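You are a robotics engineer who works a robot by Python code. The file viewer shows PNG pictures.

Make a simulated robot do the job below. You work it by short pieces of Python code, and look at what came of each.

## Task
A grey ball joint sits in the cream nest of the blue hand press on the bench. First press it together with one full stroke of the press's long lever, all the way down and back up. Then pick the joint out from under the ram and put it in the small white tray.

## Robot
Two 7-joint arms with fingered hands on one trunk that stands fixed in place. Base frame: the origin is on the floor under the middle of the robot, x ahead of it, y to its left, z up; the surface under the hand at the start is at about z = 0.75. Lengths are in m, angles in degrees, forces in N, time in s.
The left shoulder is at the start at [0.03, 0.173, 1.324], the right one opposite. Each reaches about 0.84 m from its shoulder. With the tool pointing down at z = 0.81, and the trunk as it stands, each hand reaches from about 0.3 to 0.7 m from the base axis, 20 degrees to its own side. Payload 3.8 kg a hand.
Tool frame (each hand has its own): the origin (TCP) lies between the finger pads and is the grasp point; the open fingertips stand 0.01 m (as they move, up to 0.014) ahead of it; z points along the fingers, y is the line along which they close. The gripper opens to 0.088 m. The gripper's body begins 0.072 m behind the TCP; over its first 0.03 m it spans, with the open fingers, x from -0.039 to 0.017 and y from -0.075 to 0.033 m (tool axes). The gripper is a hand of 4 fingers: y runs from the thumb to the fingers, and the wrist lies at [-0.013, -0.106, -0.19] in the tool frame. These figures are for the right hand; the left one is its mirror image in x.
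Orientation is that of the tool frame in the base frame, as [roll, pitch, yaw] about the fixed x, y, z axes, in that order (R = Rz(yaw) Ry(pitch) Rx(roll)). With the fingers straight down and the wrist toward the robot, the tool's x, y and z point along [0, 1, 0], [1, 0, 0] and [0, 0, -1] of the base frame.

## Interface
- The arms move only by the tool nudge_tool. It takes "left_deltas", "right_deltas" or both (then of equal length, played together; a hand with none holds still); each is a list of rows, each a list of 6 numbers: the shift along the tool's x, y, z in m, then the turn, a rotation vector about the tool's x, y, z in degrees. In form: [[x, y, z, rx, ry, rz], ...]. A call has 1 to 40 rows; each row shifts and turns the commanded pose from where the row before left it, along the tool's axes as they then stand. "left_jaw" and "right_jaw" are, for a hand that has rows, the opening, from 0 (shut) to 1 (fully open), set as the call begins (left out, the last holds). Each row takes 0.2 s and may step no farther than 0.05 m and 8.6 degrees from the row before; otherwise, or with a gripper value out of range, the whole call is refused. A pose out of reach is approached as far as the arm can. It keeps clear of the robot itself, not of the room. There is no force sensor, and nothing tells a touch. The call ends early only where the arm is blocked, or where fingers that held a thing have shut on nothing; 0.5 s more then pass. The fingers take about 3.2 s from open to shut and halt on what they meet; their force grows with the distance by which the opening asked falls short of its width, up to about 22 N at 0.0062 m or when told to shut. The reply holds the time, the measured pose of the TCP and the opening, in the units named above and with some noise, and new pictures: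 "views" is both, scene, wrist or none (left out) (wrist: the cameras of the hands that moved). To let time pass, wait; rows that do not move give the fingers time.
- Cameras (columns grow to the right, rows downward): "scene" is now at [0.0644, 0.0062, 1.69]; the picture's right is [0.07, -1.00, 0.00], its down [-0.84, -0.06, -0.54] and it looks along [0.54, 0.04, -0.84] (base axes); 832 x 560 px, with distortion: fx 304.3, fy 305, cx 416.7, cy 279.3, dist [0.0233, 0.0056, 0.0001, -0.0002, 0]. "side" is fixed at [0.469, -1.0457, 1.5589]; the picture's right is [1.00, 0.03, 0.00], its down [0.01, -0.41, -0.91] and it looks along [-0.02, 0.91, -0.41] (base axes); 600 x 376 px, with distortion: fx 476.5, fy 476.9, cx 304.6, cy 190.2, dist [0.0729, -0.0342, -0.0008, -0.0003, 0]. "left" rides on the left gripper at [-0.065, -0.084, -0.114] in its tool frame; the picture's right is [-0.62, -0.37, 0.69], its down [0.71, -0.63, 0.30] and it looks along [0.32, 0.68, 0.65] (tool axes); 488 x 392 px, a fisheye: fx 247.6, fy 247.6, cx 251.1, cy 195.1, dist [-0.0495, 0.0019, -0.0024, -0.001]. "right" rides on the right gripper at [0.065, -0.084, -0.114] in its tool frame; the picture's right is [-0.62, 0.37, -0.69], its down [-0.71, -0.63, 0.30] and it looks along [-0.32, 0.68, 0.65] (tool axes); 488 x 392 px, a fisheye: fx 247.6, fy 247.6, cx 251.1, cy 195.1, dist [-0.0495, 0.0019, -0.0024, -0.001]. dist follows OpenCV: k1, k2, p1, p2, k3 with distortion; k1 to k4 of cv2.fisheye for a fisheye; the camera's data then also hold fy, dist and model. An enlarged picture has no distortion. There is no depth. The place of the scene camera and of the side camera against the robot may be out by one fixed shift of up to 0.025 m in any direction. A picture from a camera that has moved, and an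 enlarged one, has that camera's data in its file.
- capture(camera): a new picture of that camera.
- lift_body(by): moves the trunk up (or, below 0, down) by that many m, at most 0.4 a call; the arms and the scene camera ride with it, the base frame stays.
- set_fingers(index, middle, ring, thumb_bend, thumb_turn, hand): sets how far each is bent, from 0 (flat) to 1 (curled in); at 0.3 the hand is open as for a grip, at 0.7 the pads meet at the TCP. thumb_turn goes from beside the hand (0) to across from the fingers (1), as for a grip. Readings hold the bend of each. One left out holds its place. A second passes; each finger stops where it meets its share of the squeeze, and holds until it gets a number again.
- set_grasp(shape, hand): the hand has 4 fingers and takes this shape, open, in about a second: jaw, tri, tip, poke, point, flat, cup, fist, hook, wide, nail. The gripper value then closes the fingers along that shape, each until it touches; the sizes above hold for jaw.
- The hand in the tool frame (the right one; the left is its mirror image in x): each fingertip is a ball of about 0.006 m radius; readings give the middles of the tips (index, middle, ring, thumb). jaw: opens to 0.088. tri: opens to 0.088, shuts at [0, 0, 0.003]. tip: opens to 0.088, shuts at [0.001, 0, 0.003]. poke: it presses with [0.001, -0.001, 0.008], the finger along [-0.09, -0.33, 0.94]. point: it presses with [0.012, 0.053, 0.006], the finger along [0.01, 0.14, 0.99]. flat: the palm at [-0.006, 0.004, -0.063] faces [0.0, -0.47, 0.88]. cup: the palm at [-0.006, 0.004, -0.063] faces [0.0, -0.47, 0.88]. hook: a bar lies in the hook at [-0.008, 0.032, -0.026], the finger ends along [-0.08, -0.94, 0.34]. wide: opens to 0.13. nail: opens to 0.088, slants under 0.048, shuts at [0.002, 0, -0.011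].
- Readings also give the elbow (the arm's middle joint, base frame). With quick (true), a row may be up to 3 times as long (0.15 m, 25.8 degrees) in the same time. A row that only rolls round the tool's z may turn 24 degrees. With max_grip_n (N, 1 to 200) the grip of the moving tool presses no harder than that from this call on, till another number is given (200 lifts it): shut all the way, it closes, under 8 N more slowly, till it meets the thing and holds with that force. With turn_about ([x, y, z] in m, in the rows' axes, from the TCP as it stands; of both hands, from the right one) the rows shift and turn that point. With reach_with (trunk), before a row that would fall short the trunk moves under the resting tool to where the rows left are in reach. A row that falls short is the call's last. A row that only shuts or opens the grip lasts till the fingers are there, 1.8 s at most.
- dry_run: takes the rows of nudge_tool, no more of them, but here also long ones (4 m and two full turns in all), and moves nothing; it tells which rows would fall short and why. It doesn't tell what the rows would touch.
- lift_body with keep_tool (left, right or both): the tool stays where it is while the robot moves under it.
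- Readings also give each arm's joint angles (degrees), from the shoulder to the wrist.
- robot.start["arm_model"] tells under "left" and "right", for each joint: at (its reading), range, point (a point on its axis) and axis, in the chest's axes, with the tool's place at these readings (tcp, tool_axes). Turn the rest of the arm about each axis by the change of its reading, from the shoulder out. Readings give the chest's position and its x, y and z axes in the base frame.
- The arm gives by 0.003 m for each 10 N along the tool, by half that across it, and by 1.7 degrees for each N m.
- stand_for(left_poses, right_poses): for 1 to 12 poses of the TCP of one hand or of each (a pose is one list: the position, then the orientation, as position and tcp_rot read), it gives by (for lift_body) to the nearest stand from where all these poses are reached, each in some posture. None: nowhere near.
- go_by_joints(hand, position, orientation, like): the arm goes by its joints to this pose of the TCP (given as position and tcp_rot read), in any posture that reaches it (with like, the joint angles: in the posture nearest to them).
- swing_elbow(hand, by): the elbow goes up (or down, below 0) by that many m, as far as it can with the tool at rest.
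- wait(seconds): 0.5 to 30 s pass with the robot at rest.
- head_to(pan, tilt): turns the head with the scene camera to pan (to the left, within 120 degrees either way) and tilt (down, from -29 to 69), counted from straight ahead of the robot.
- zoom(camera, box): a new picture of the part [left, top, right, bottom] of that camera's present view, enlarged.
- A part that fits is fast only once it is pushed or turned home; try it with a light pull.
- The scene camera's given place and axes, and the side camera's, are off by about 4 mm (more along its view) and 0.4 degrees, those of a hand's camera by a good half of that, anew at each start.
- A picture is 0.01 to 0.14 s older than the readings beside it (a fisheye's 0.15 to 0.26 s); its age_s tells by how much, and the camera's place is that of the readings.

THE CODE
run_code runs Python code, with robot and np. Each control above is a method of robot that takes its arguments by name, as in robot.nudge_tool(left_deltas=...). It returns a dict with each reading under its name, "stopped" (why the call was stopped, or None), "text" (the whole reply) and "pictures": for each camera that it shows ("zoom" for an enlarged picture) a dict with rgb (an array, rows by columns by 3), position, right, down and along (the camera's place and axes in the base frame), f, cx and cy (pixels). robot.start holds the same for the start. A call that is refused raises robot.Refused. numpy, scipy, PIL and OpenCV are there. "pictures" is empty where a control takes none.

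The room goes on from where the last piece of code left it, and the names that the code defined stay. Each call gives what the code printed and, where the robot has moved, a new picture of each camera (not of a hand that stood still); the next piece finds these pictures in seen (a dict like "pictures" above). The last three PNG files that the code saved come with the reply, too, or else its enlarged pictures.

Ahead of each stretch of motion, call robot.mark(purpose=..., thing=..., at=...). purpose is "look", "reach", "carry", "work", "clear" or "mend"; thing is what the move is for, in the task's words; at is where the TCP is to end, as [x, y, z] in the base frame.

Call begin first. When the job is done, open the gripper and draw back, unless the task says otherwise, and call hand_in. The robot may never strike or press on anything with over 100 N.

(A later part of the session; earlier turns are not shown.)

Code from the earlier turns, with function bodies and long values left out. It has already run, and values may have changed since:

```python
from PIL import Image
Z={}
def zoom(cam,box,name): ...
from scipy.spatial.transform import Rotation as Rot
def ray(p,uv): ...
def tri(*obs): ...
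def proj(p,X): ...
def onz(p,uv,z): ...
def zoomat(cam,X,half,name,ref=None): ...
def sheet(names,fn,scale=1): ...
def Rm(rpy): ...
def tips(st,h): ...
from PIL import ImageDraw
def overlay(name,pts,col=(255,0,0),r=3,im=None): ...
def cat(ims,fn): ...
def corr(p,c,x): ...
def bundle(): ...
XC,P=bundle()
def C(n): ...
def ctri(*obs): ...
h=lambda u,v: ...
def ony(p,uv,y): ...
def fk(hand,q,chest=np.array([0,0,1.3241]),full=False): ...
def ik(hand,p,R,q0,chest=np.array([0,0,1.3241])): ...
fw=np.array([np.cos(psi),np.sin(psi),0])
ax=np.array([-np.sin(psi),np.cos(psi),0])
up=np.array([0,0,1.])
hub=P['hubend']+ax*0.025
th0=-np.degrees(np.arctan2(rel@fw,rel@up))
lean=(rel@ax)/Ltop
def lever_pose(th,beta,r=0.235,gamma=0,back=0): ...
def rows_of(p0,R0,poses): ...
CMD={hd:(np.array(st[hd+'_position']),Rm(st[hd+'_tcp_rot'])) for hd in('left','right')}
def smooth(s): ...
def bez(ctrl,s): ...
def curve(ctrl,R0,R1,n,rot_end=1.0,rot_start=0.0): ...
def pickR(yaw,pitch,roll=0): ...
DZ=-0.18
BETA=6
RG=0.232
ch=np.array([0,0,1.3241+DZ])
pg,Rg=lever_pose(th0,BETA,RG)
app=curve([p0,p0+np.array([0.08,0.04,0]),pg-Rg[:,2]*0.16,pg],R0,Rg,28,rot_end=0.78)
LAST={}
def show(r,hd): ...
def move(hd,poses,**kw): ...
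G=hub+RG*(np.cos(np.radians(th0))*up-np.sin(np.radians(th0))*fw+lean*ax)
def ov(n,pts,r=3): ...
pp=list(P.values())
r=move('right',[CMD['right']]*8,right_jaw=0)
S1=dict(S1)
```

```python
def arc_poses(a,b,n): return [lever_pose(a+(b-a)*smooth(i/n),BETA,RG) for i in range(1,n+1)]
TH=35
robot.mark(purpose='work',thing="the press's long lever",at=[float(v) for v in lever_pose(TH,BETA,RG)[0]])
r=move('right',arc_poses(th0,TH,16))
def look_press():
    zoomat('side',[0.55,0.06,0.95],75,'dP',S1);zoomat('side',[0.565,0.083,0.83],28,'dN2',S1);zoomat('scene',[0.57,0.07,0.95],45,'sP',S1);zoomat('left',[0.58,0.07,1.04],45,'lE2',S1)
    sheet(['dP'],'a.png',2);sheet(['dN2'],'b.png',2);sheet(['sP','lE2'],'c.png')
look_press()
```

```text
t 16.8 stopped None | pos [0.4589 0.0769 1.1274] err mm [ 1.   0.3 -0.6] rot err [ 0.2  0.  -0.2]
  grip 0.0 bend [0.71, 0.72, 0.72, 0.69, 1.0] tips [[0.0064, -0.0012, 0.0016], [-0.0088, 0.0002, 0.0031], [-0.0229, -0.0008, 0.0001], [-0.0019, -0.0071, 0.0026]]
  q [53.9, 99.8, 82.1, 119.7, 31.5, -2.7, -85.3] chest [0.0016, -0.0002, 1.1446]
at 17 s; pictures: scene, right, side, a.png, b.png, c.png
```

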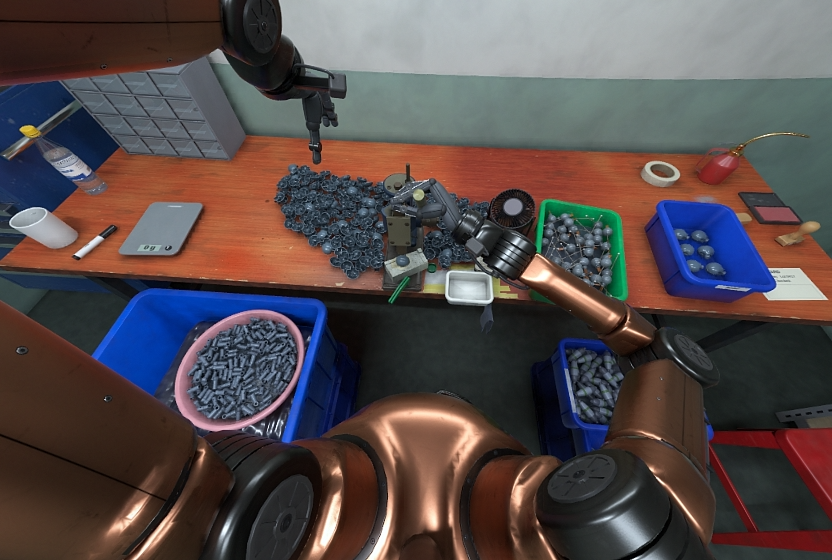

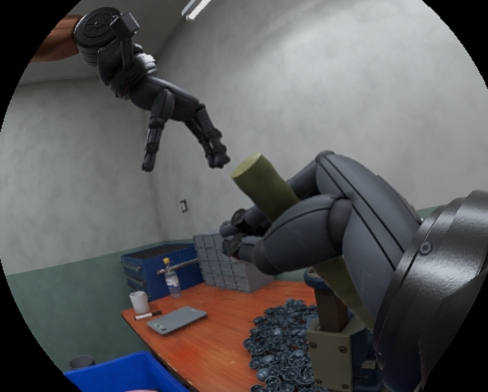

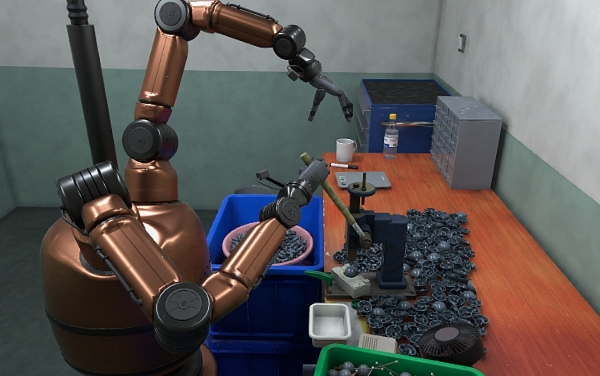

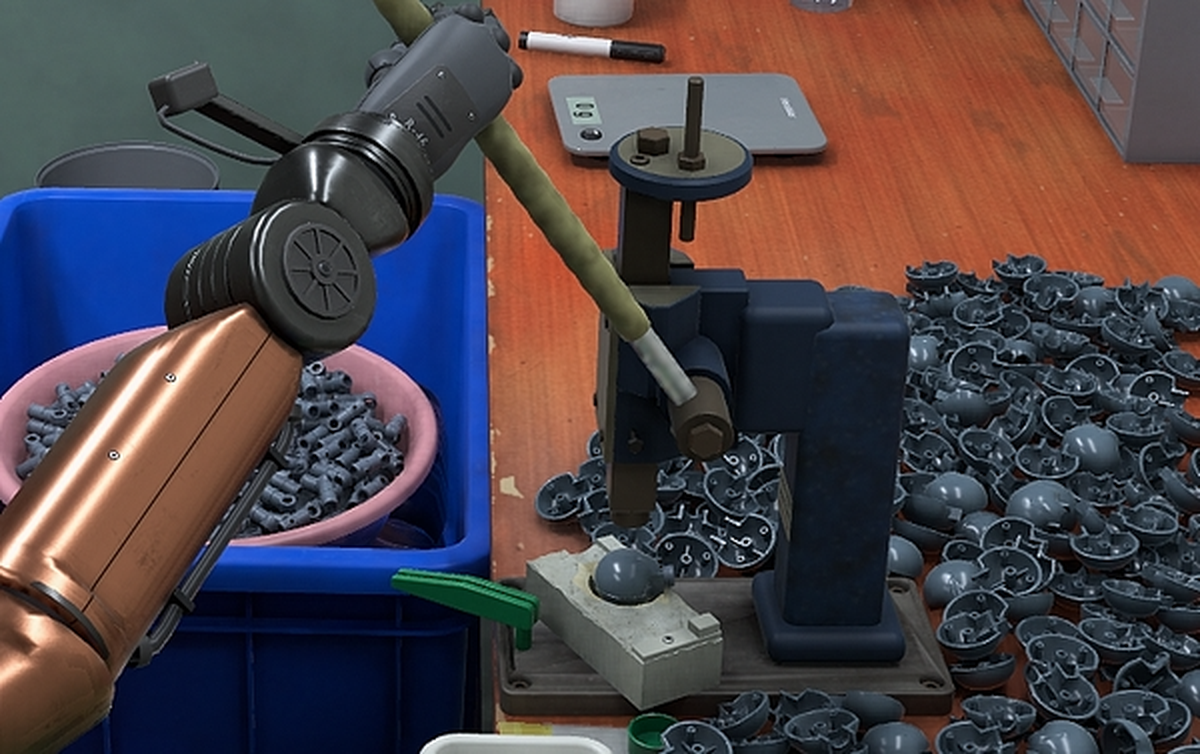

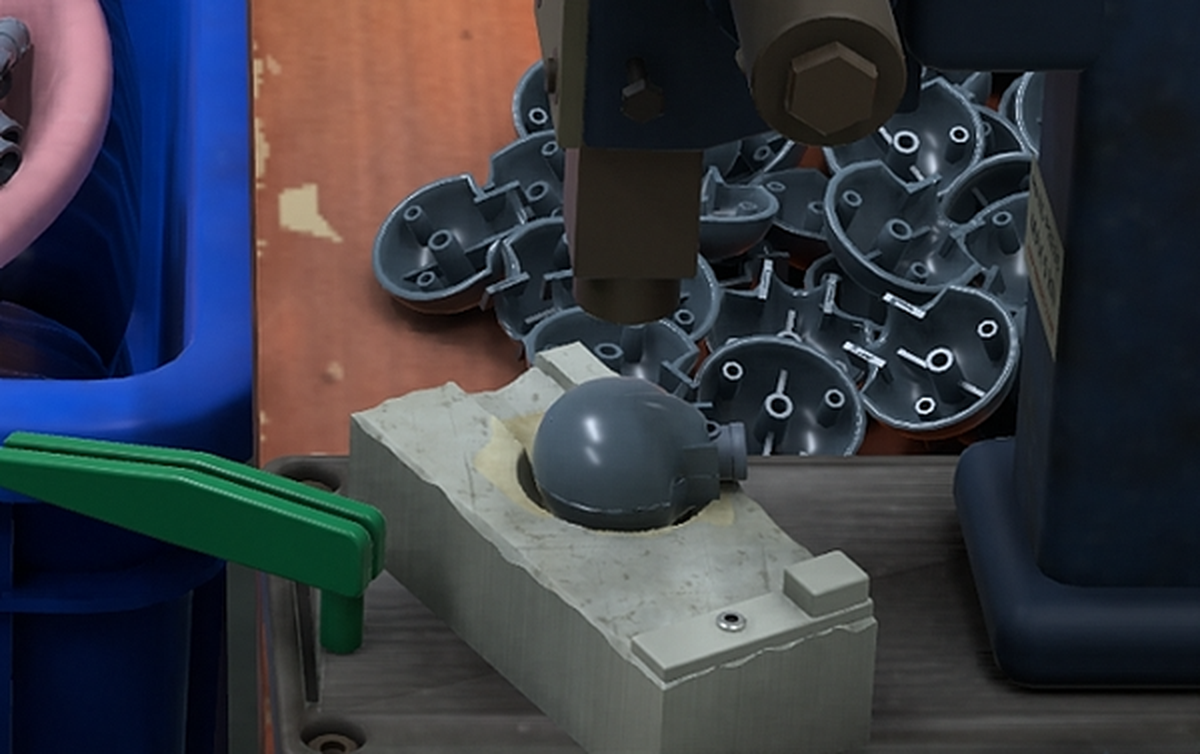

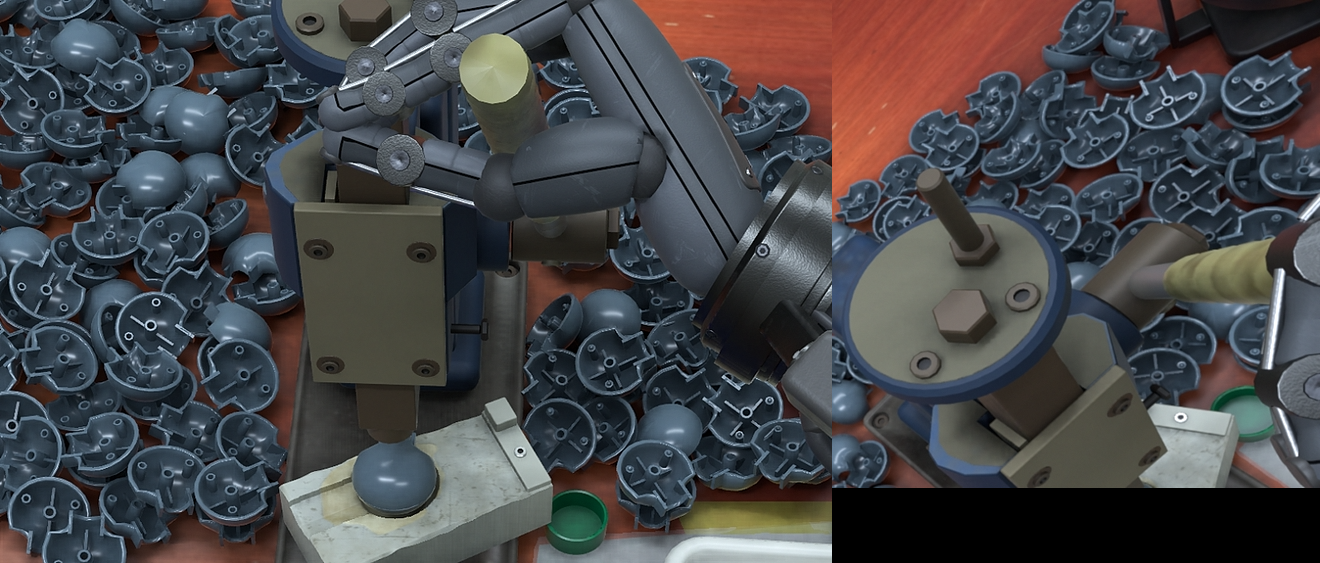

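```python
z0=ony(C('dN'),h(640,187),0.079)[2];z1=ony(C('dN2'),h(636,278),0.079)[2]
print('ram drop',z0-z1,'per deg',(z0-z1)/(TH-th0))
print('stop bottom',ony(C('dP'),h(687,238),0.0707),'head top',ony(C('dP'),h(684,287),0.0707))
def lever_angle(n,uv,r):
    o,d=ray(C(n),uv);s=((hub+ax*lean*r-o)@ax)/(d@ax);X=o+s*d-hub
    return round(float(np.degrees(np.arctan2(-X@fw,X@up))),2),round(float(np.hypot(X@fw,X@up)),4)
print(lever_angle('dP',h(500,146),0.19))
ps=arc_poses(35,80,13)
print(robot.dry_run(right_deltas=rows_of(*CMD['right'],ps+[lever_pose(t,BETA,RG) for t in(85,90,95,100,105)]))['text'])
TH=80
robot.mark(purpose='work',thing="the press's long lever",at=[float(v) for v in lever_pose(TH,BETA,RG)[0]])
r=move('right',ps)
look_press()
```

```text
ram drop 0.021399999999999975 per deg 0.00038990433080978196
stop bottom [0.5936 0.0707 1.0174] head top [0.5936 0.0707 0.9893]
(35.74, 0.1776)
every row is in reach
right fingertips at the last pose, as now bent (base frame): [[0.368, 0.076, 0.869], [0.382, 0.077, 0.874], [0.395, 0.073, 0.877], [0.376, 0.076, 0.865]]
t 19.8 stopped None | pos [0.3658 0.0744 0.9733] err mm [ 0.5  0.9 -0.4] rot err [ 0.1  0.1 -0.2]
  grip 0.0 bend [0.71, 0.72, 0.72, 0.68, 1.0] tips [[0.0064, -0.0012, 0.0016], [-0.0088, 0.0002, 0.0031], [-0.0229, -0.0008, 0.0001], [-0.0012, -0.0086, 0.0027]]
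  q [63.8, 109.5, 56.7, 109.2, 17.7, 40.7, -133.8] chest [0.0013, -0.0004, 1.1448]
at 20 s; pictures: scene, right, side, a.png, b.png, c.png
```

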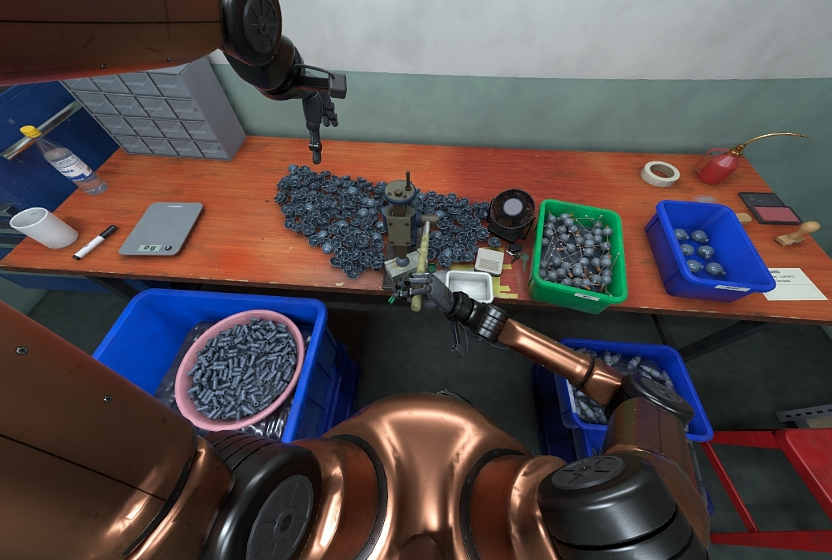

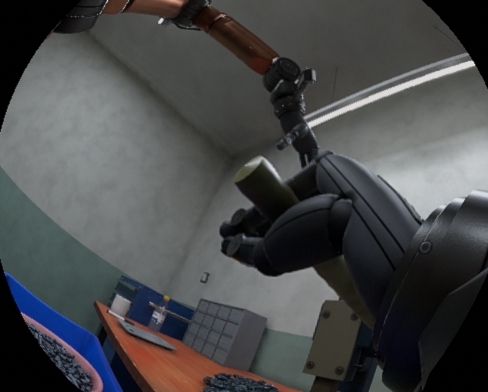

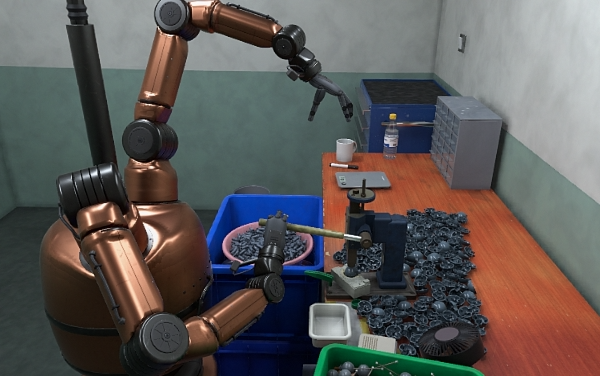

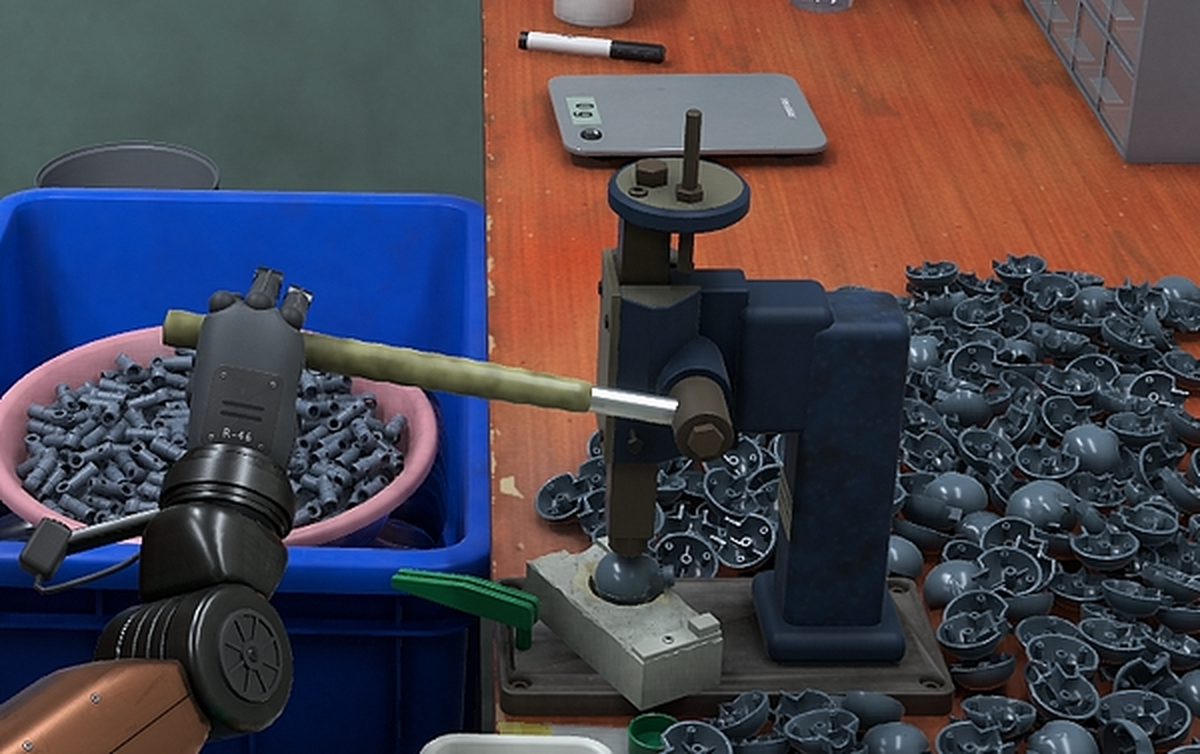

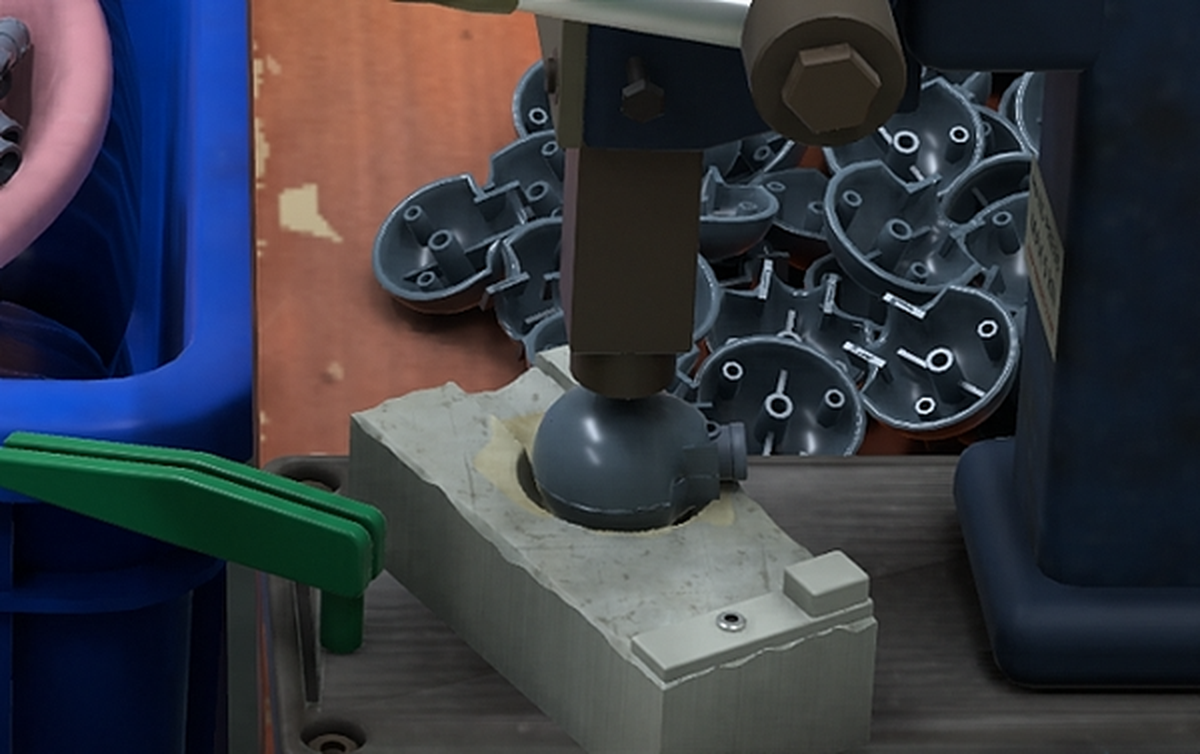

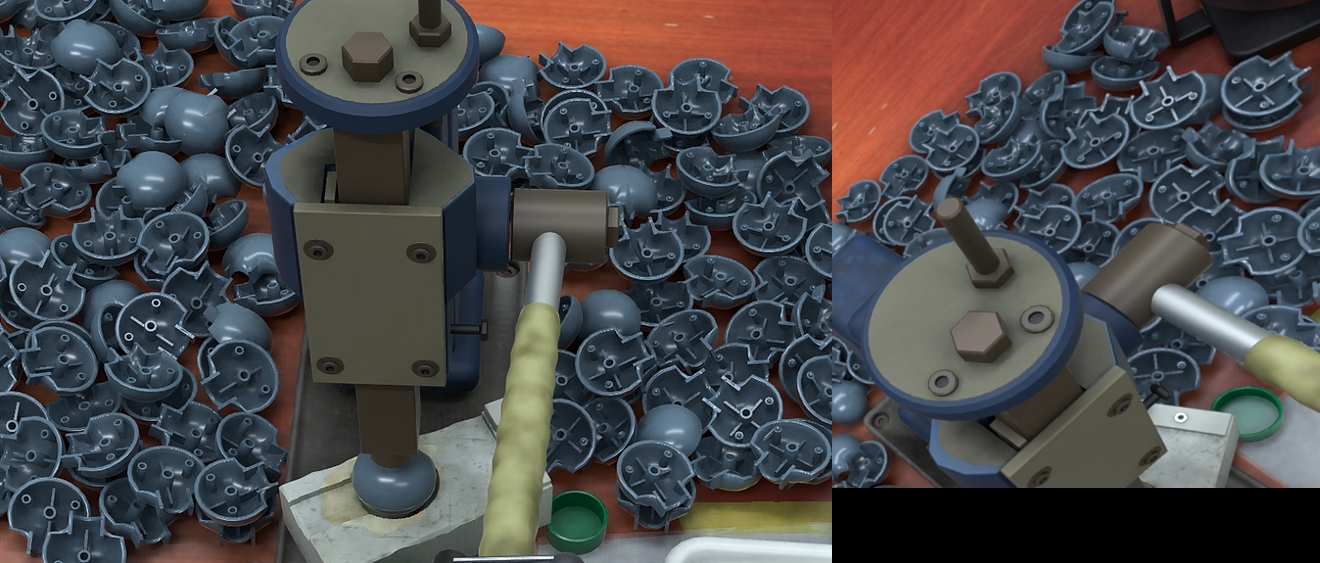

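```python
print(lever_angle('dP',h(167,327),0.274), 'drop',z0-ony(C('dN2'),h(632,352),0.079)[2])
for bend in (6,16):
  q=np.array(LAST['right_joint angles'])
  for t in(80,85,90,95,100,105,110):
    b=6+(bend-6)*min(1,(t-80)/15)
    p,R=lever_pose(t,b,RG);q,e=ik('right',p,R,q,ch);pts=fk('right',q,ch,True)[2]
    print(t,b,q.round(0),'j6',pts[5].round(3),'j7',pts[6].round(3),'elbow',pts[3].round(3))
print('wrist housing front', ony(C('dP'),h(292,655),-0.13), 'bottom',ony(C('dP'),h(240,735),-0.16))
zoomat('side',[0.59,0.065,1.01],20,'dS',S1);sheet(['dS'],'a.png',2)
```

```text
(81.32, 0.273) drop 0.039100000000000024
80 6.0 [  64.  109.   57.  110.   18.   41. -134.] j6 [ 0.356 -0.127  0.89 ] j7 [ 0.364 -0.067  0.925] elbow [ 0.186 -0.37   0.939]
85 6.0 [  63.  111.   55.  105.   15.   46. -137.] j6 [ 0.361 -0.127  0.868] j7 [ 0.366 -0.067  0.904] elbow [ 0.187 -0.363  0.933]
90 6.0 [  62.  112.   55.  100.   12.   51. -140.] j6 [ 0.368 -0.127  0.847] j7 [ 0.37  -0.067  0.883] elbow [ 0.189 -0.354  0.927]
95 6 [  61.  114.   54.   95.    9.   57. -143.] j6 [ 0.377 -0.126  0.827] j7 [ 0.376 -0.067  0.863] elbow [ 0.193 -0.344  0.922]
100 6 [  59.  116.   55.   89.    6.   62. -146.] j6 [ 0.387 -0.126  0.808] j7 [ 0.383 -0.066  0.844] elbow [ 0.198 -0.331  0.917]
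105 6 [  57.  118.   55.   82.    4.   68. -150.] j6 [ 0.4   -0.126  0.789] j7 [ 0.392 -0.066  0.825] elbow [ 0.205 -0.317  0.913]
110 6 [  52.  118.   54.   74.    5.   74. -156.] j6 [ 0.413 -0.125  0.772] j7 [ 0.403 -0.066  0.807] elbow [ 0.22  -0.303  0.916]
80 6.0 [  64.  109.   57.  110.   18.   41. -134.] j6 [ 0.356 -0.127  0.89 ] j7 [ 0.364 -0.067  0.925] elbow [ 0.186 -0.37   0.939]
85 9.333333333333332 [  63.  108.   55.  107.   14.   43. -136.] j6 [ 0.361 -0.132  0.878] j7 [ 0.367 -0.07   0.91 ] elbow [ 0.191 -0.37   0.943]
90 12.666666666666666 [  62.  108.   54.  104.   11.   45. -138.] j6 [ 0.368 -0.136  0.866] j7 [ 0.37  -0.073  0.895] elbow [ 0.196 -0.369  0.947]
95 16 [  61.  108.   53.  101.    8.   47. -141.] j6 [ 0.374 -0.14   0.856] j7 [ 0.374 -0.075  0.881] elbow [ 0.201 -0.367  0.948]
100 16 [  60.  110.   53.   96.    5.   51. -145.] j6 [ 0.382 -0.14   0.836] j7 [ 0.38  -0.075  0.862] elbow [ 0.203 -0.357  0.94 ]
105 16 [  58.  112.   53.   90.    3.   56. -149.] j6 [ 0.392 -0.139  0.817] j7 [ 0.388 -0.074  0.842] elbow [ 0.207 -0.345  0.933]
110 16 [  56.  114.   54.   84.    1.   61. -152.] j6 [ 0.403 -0.139  0.799] j7 [ 0.397 -0.074  0.824] elbow [ 0.212 -0.331  0.927]
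wrist housing front [ 0.4021 -0.13    0.8989] bottom [ 0.3803 -0.16    0.8765]
at 20 s; pictures: a.png
```

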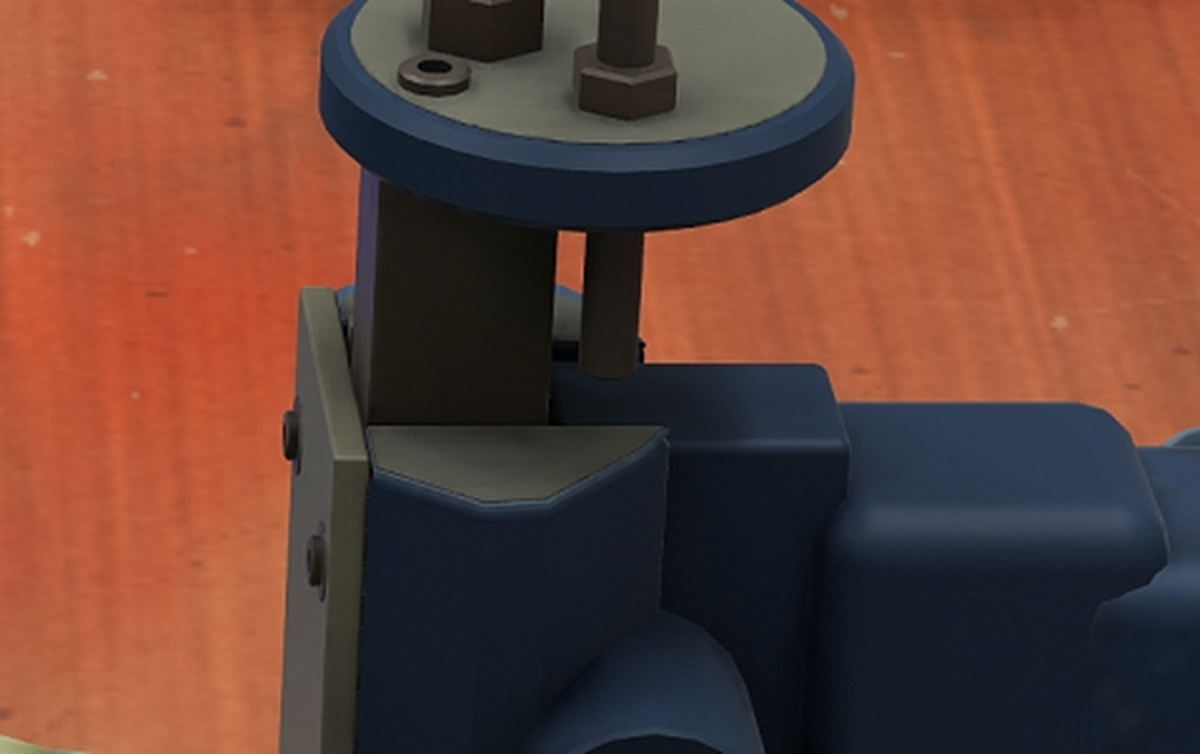

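```python
def beta_of(t): return 6+10*float(np.clip((t-80)/15,0,1))
def arc2(a,b,n):
    ts=[a+(b-a)*smooth(i/n) for i in range(1,n+1)]
    return [lever_pose(t,beta_of(t),RG) for t in ts]
def look2():
    zoomat('side',[0.50,0.06,0.90],75,'dP',S1);zoomat('side',[0.565,0.083,0.83],28,'dN2',S1);zoomat('side',[0.59,0.065,1.01],20,'dS',S1);zoomat('scene',[0.572,0.083,0.83],22,'sN2',S1)
    sheet(['dP'],'a.png',2);sheet(['dN2'],'b.png',2);sheet(['sN2','dS'],'c.png')
robot.mark(purpose='work',thing="the press's long lever",at=[float(v) for v in lever_pose(95,16,RG)[0]])
r=move('right',arc2(80,95,7));TH=95
look2()
```

```text
t 21.7 stopped None | pos [0.3659 0.0735 0.9053] err mm [ 1.1  1.7 -0.1] rot err [-0.1  0.4 -0.1]
  grip 0.0 bend [0.71, 0.72, 0.72, 0.68, 1.0] tips [[0.0063, -0.002, 0.0014], [-0.0088, 0.0002, 0.0031], [-0.0229, -0.0008, 0.0001], [-0.0012, -0.0086, 0.0027]]
  q [60.7, 108.0, 53.3, 100.3, 7.3, 47.0, -140.5] chest [0.0013, -0.0003, 1.1448]
at 22 s; pictures: scene, right, side, a.png, b.png, c.png
```

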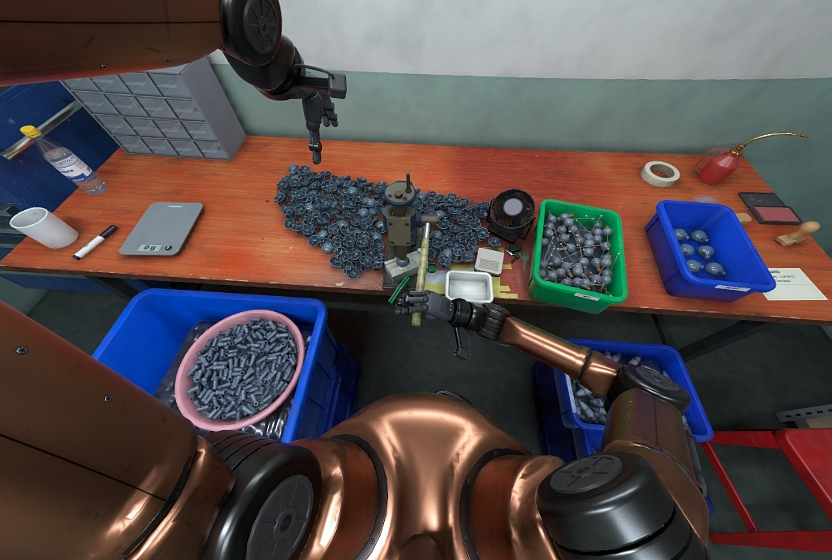

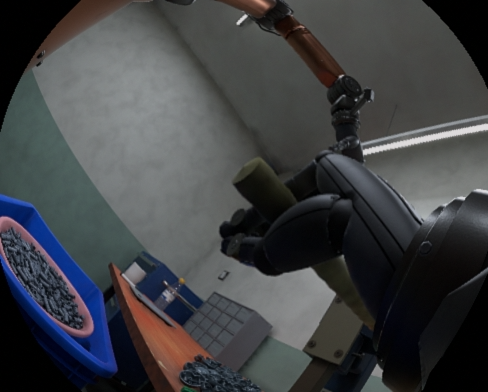

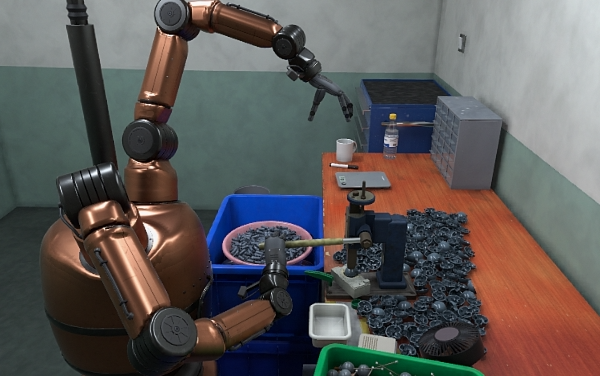

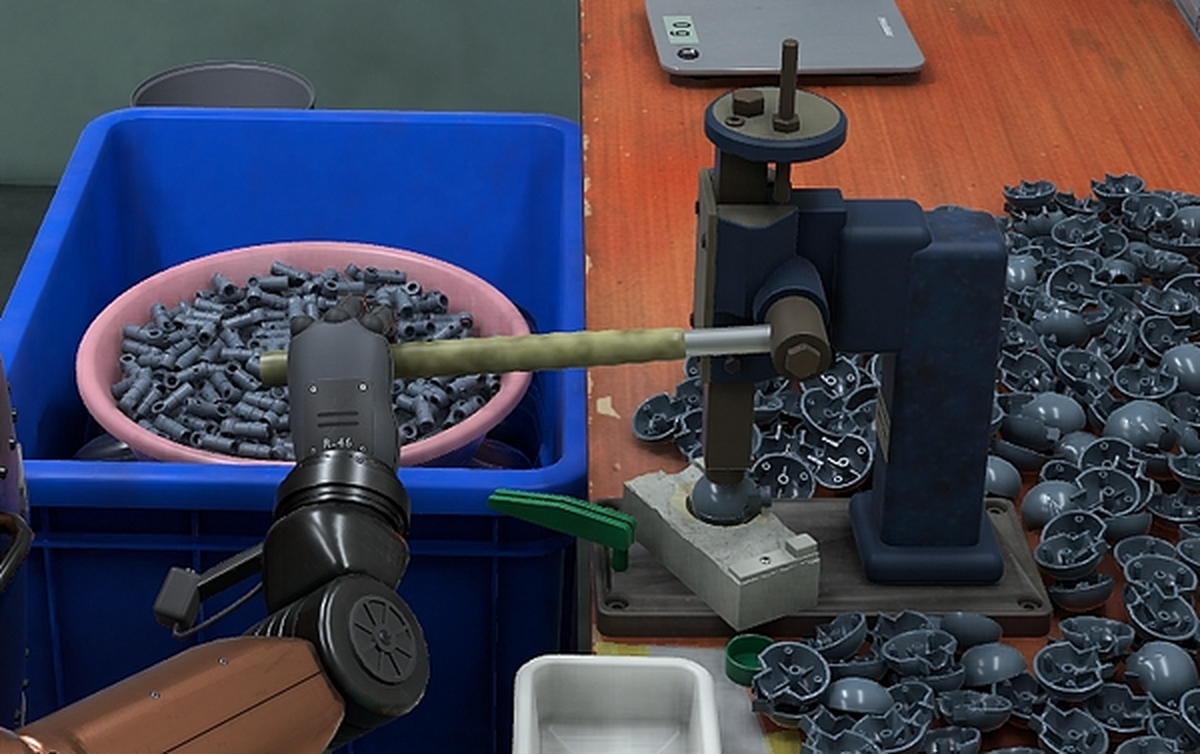

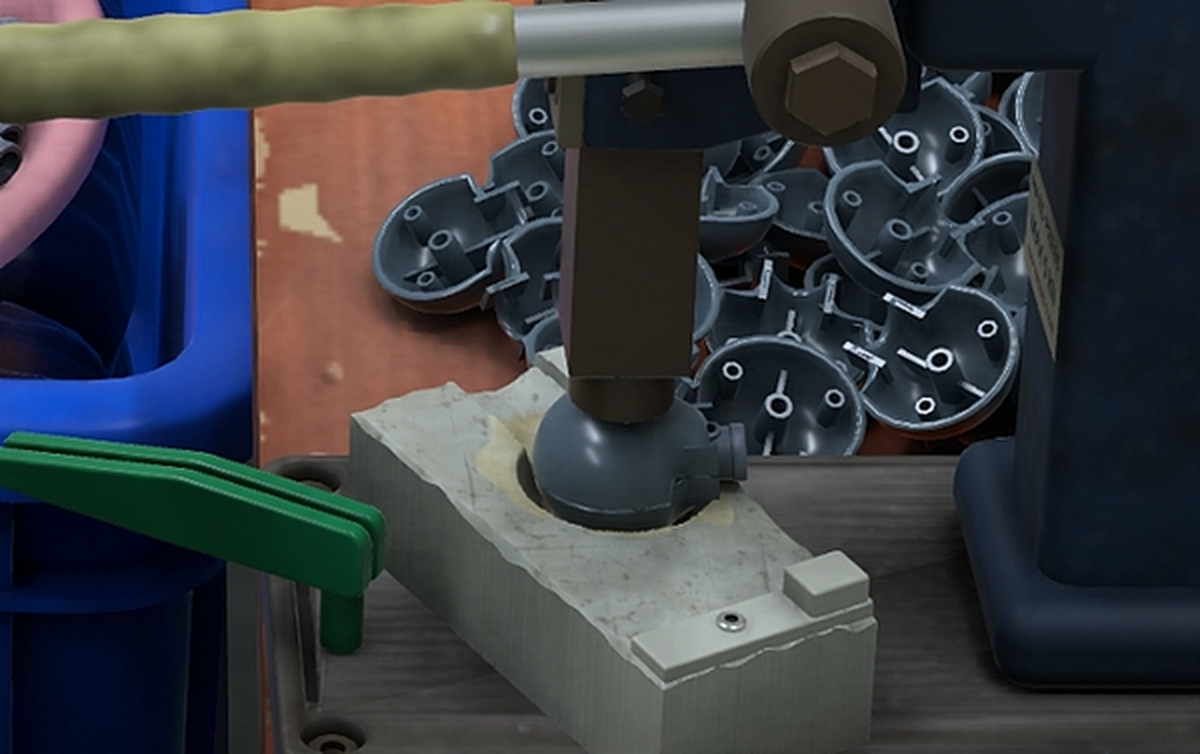

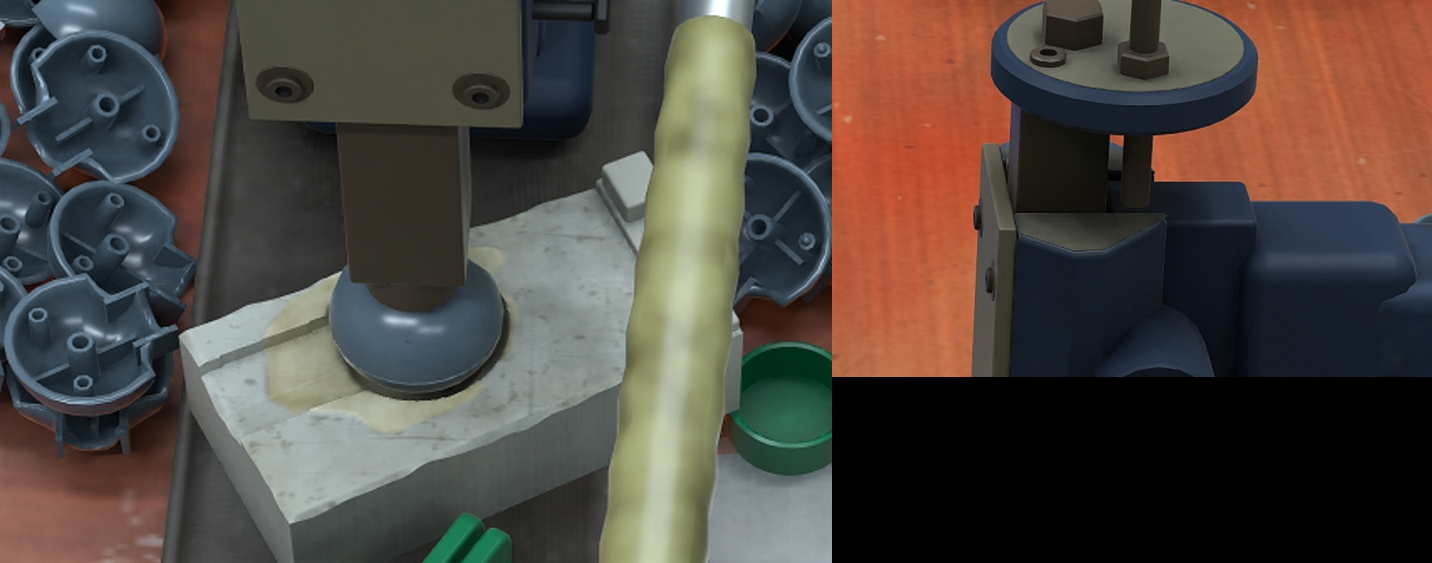

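```python
print(lever_angle('dP',h(262,370),0.274))
robot.mark(purpose='work',thing="the press's long lever",at=[float(v) for v in lever_pose(101,16,RG)[0]])
def lag(r,th):
    t=-np.cos(np.radians(th))*fw-np.sin(np.radians(th))*up
    return float((CMD['right'][0]-np.array(r['right_position']))@t)
for t in(97,99,101):
    r=move('right',arc2(TH,t,2));TH=t
    l=lag(r,t);fy=np.array(r['right_fingertips'])[:3,1]
    print('  lag',round(l,4),fy)
    if l>0.002 or fy.max()>0.004 or r['stopped']: break
look2()
```

```text
(96.45, 0.2742)
t 22.3 stopped None | pos [0.3661 0.0739 0.8983] err mm [-0.   2.1  1.1] rot err [0.2 0.5 0. ]
  grip 0.0 bend [0.71, 0.72, 0.72, 0.69, 1.0] tips [[0.0064, -0.0002, 0.0032], [-0.0088, 0.0002, 0.0031], [-0.0229, -0.0008, 0.0001], [-0.0008, -0.007, 0.0022]]
  q [60.2, 108.3, 53.3, 98.9, 6.3, 48.2, -141.5] chest [0.0008, -0.0002, 1.1449]
  lag 0.001 [-0.0002  0.0002 -0.0008]
t 23.0 stopped None | pos [0.3668 0.0735 0.8962] err mm [-0.9  1.6  7. ] rot err [ 0.3  0.3 -0. ]
  grip 0.0 bend [0.69, 0.71, 0.72, 0.69, 1.0] tips [[0.007, 0.0017, 0.0029], [-0.0088, 0.0002, 0.0031], [-0.0229, -0.0008, 0.0001], [-0.0012, -0.006, 0.002]]
  q [59.9, 108.8, 53.5, 97.8, 5.3, 49.3, -142.8] chest [-0.0015, 0.0005, 1.1448]
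  lag 0.0071 [ 0.0017  0.0002 -0.0008]
at 23 s; pictures: scene, right, side, a.png, b.png, c.png
```

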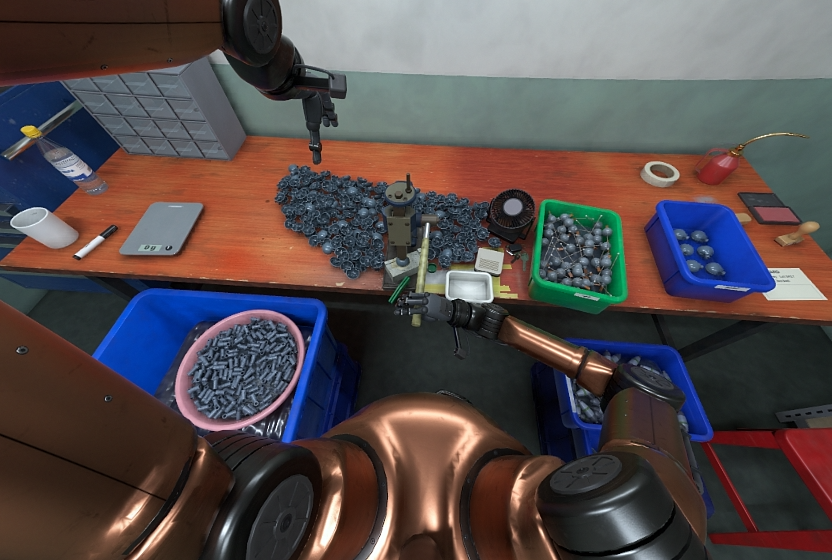

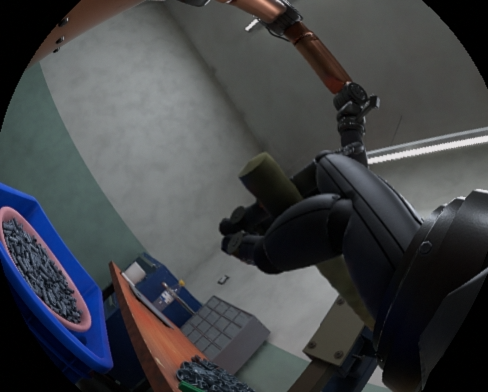

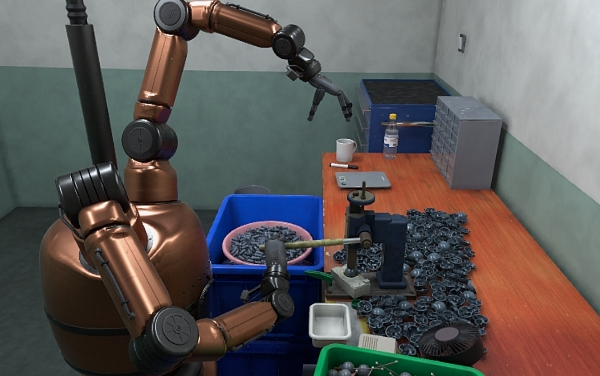

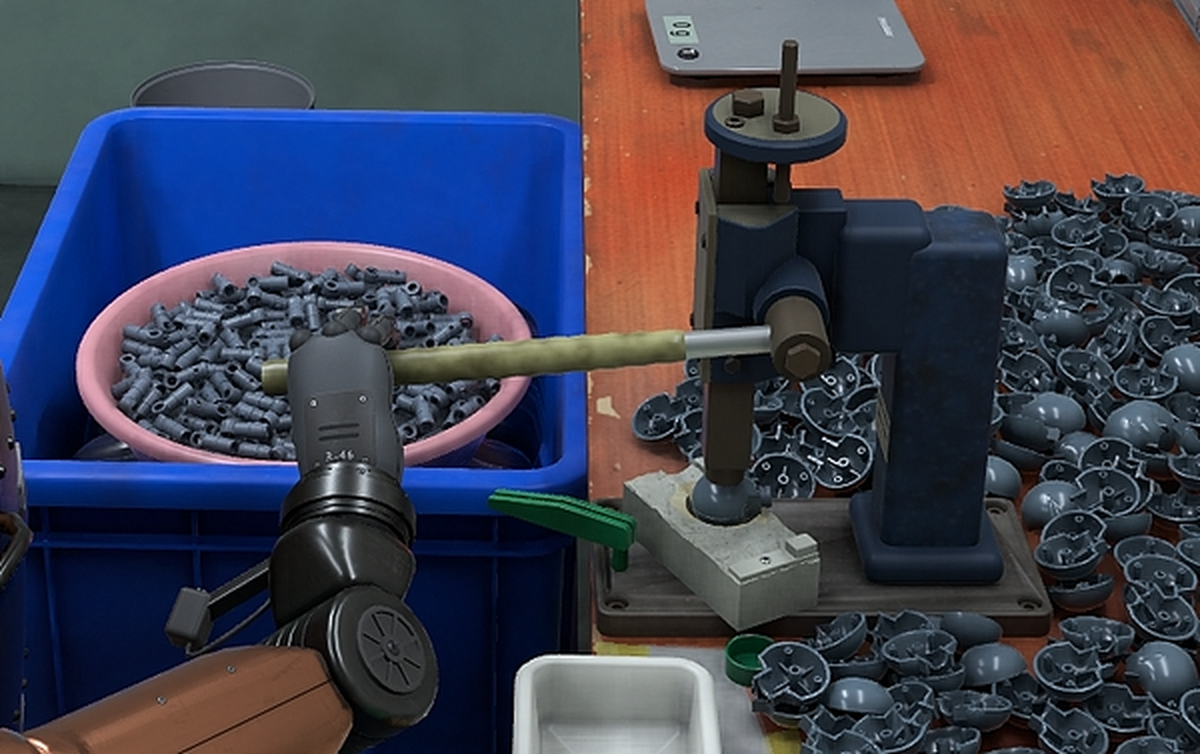

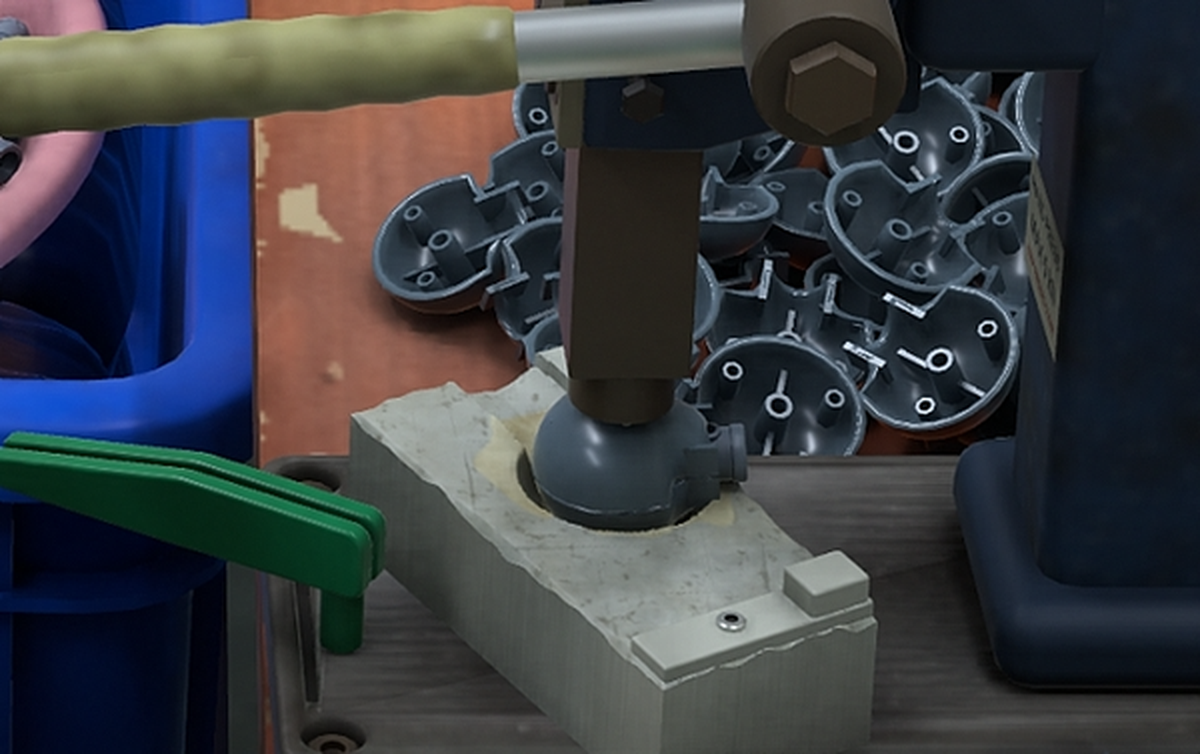

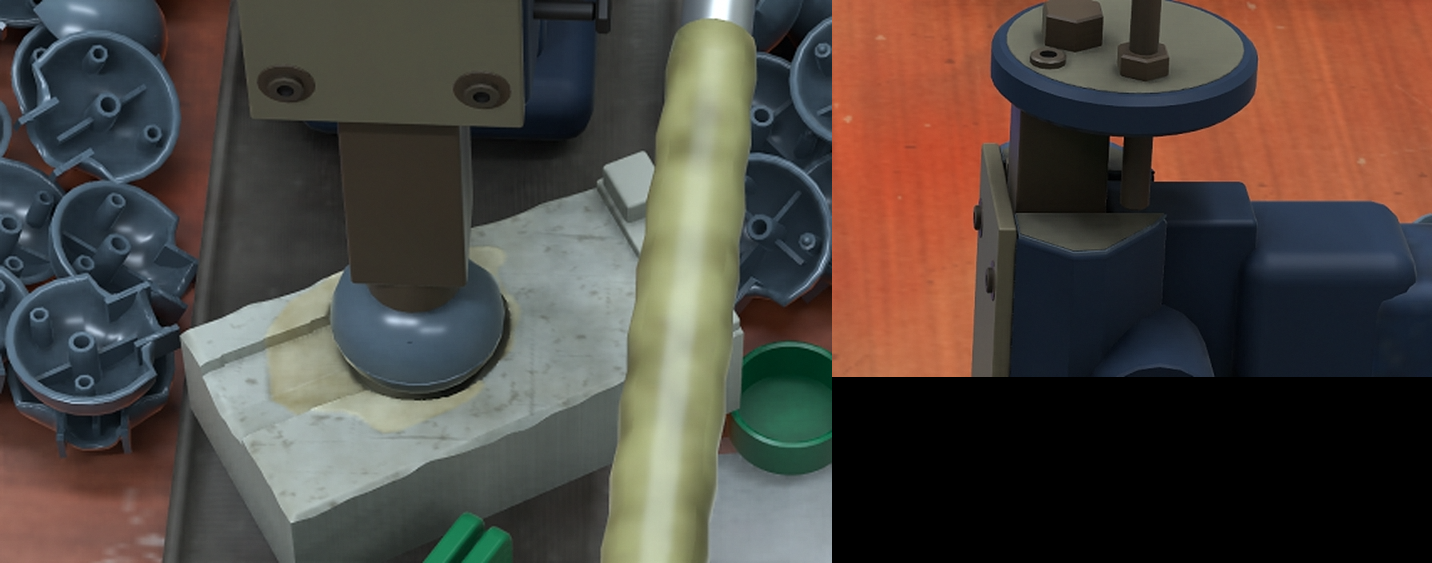

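```python
print(lever_angle('dP',h(263,379),0.274))
print(fk('right',LAST['right_joint angles'],np.array(LAST['chest position']))[0],LAST['right_position'],LAST['chest axes'])
print(fk('right',[60.7,108.0,53.3,100.3,7.3,47.0,-140.5],np.array([0.0013,-0.0003,1.1448]))[0])
def crop(n,box,s): 
    im=Image.fromarray(Z[n]['rgb']).crop(box);return im.resize((im.width*s,im.height*s),Image.BICUBIC).point(lambda v:min(255,int(v*1.7)))
cat([crop('dN',(250,170,385,280),5),crop('dN2',(250,170,385,280),5)],'a.png')
zoomat('side',[0.578,0.083,0.815],10,'dBall',S1);zoomat('scene',[0.575,0.085,0.812],10,'sBall',S1);sheet(['dBall','sBall'],'b.png')
```

```text
(97.58, 0.2746)
[0.36610169 0.07390375 0.89602004] [0.3668, 0.0735, 0.8962] [[1.0, 0.0001, 0.0011], [-0.0001, 1.0, -0.0003], [-0.0011, 0.0003, 1.0]]
[0.3664767  0.07254042 0.9046868 ]
at 23 s; pictures: a.png, b.png
```

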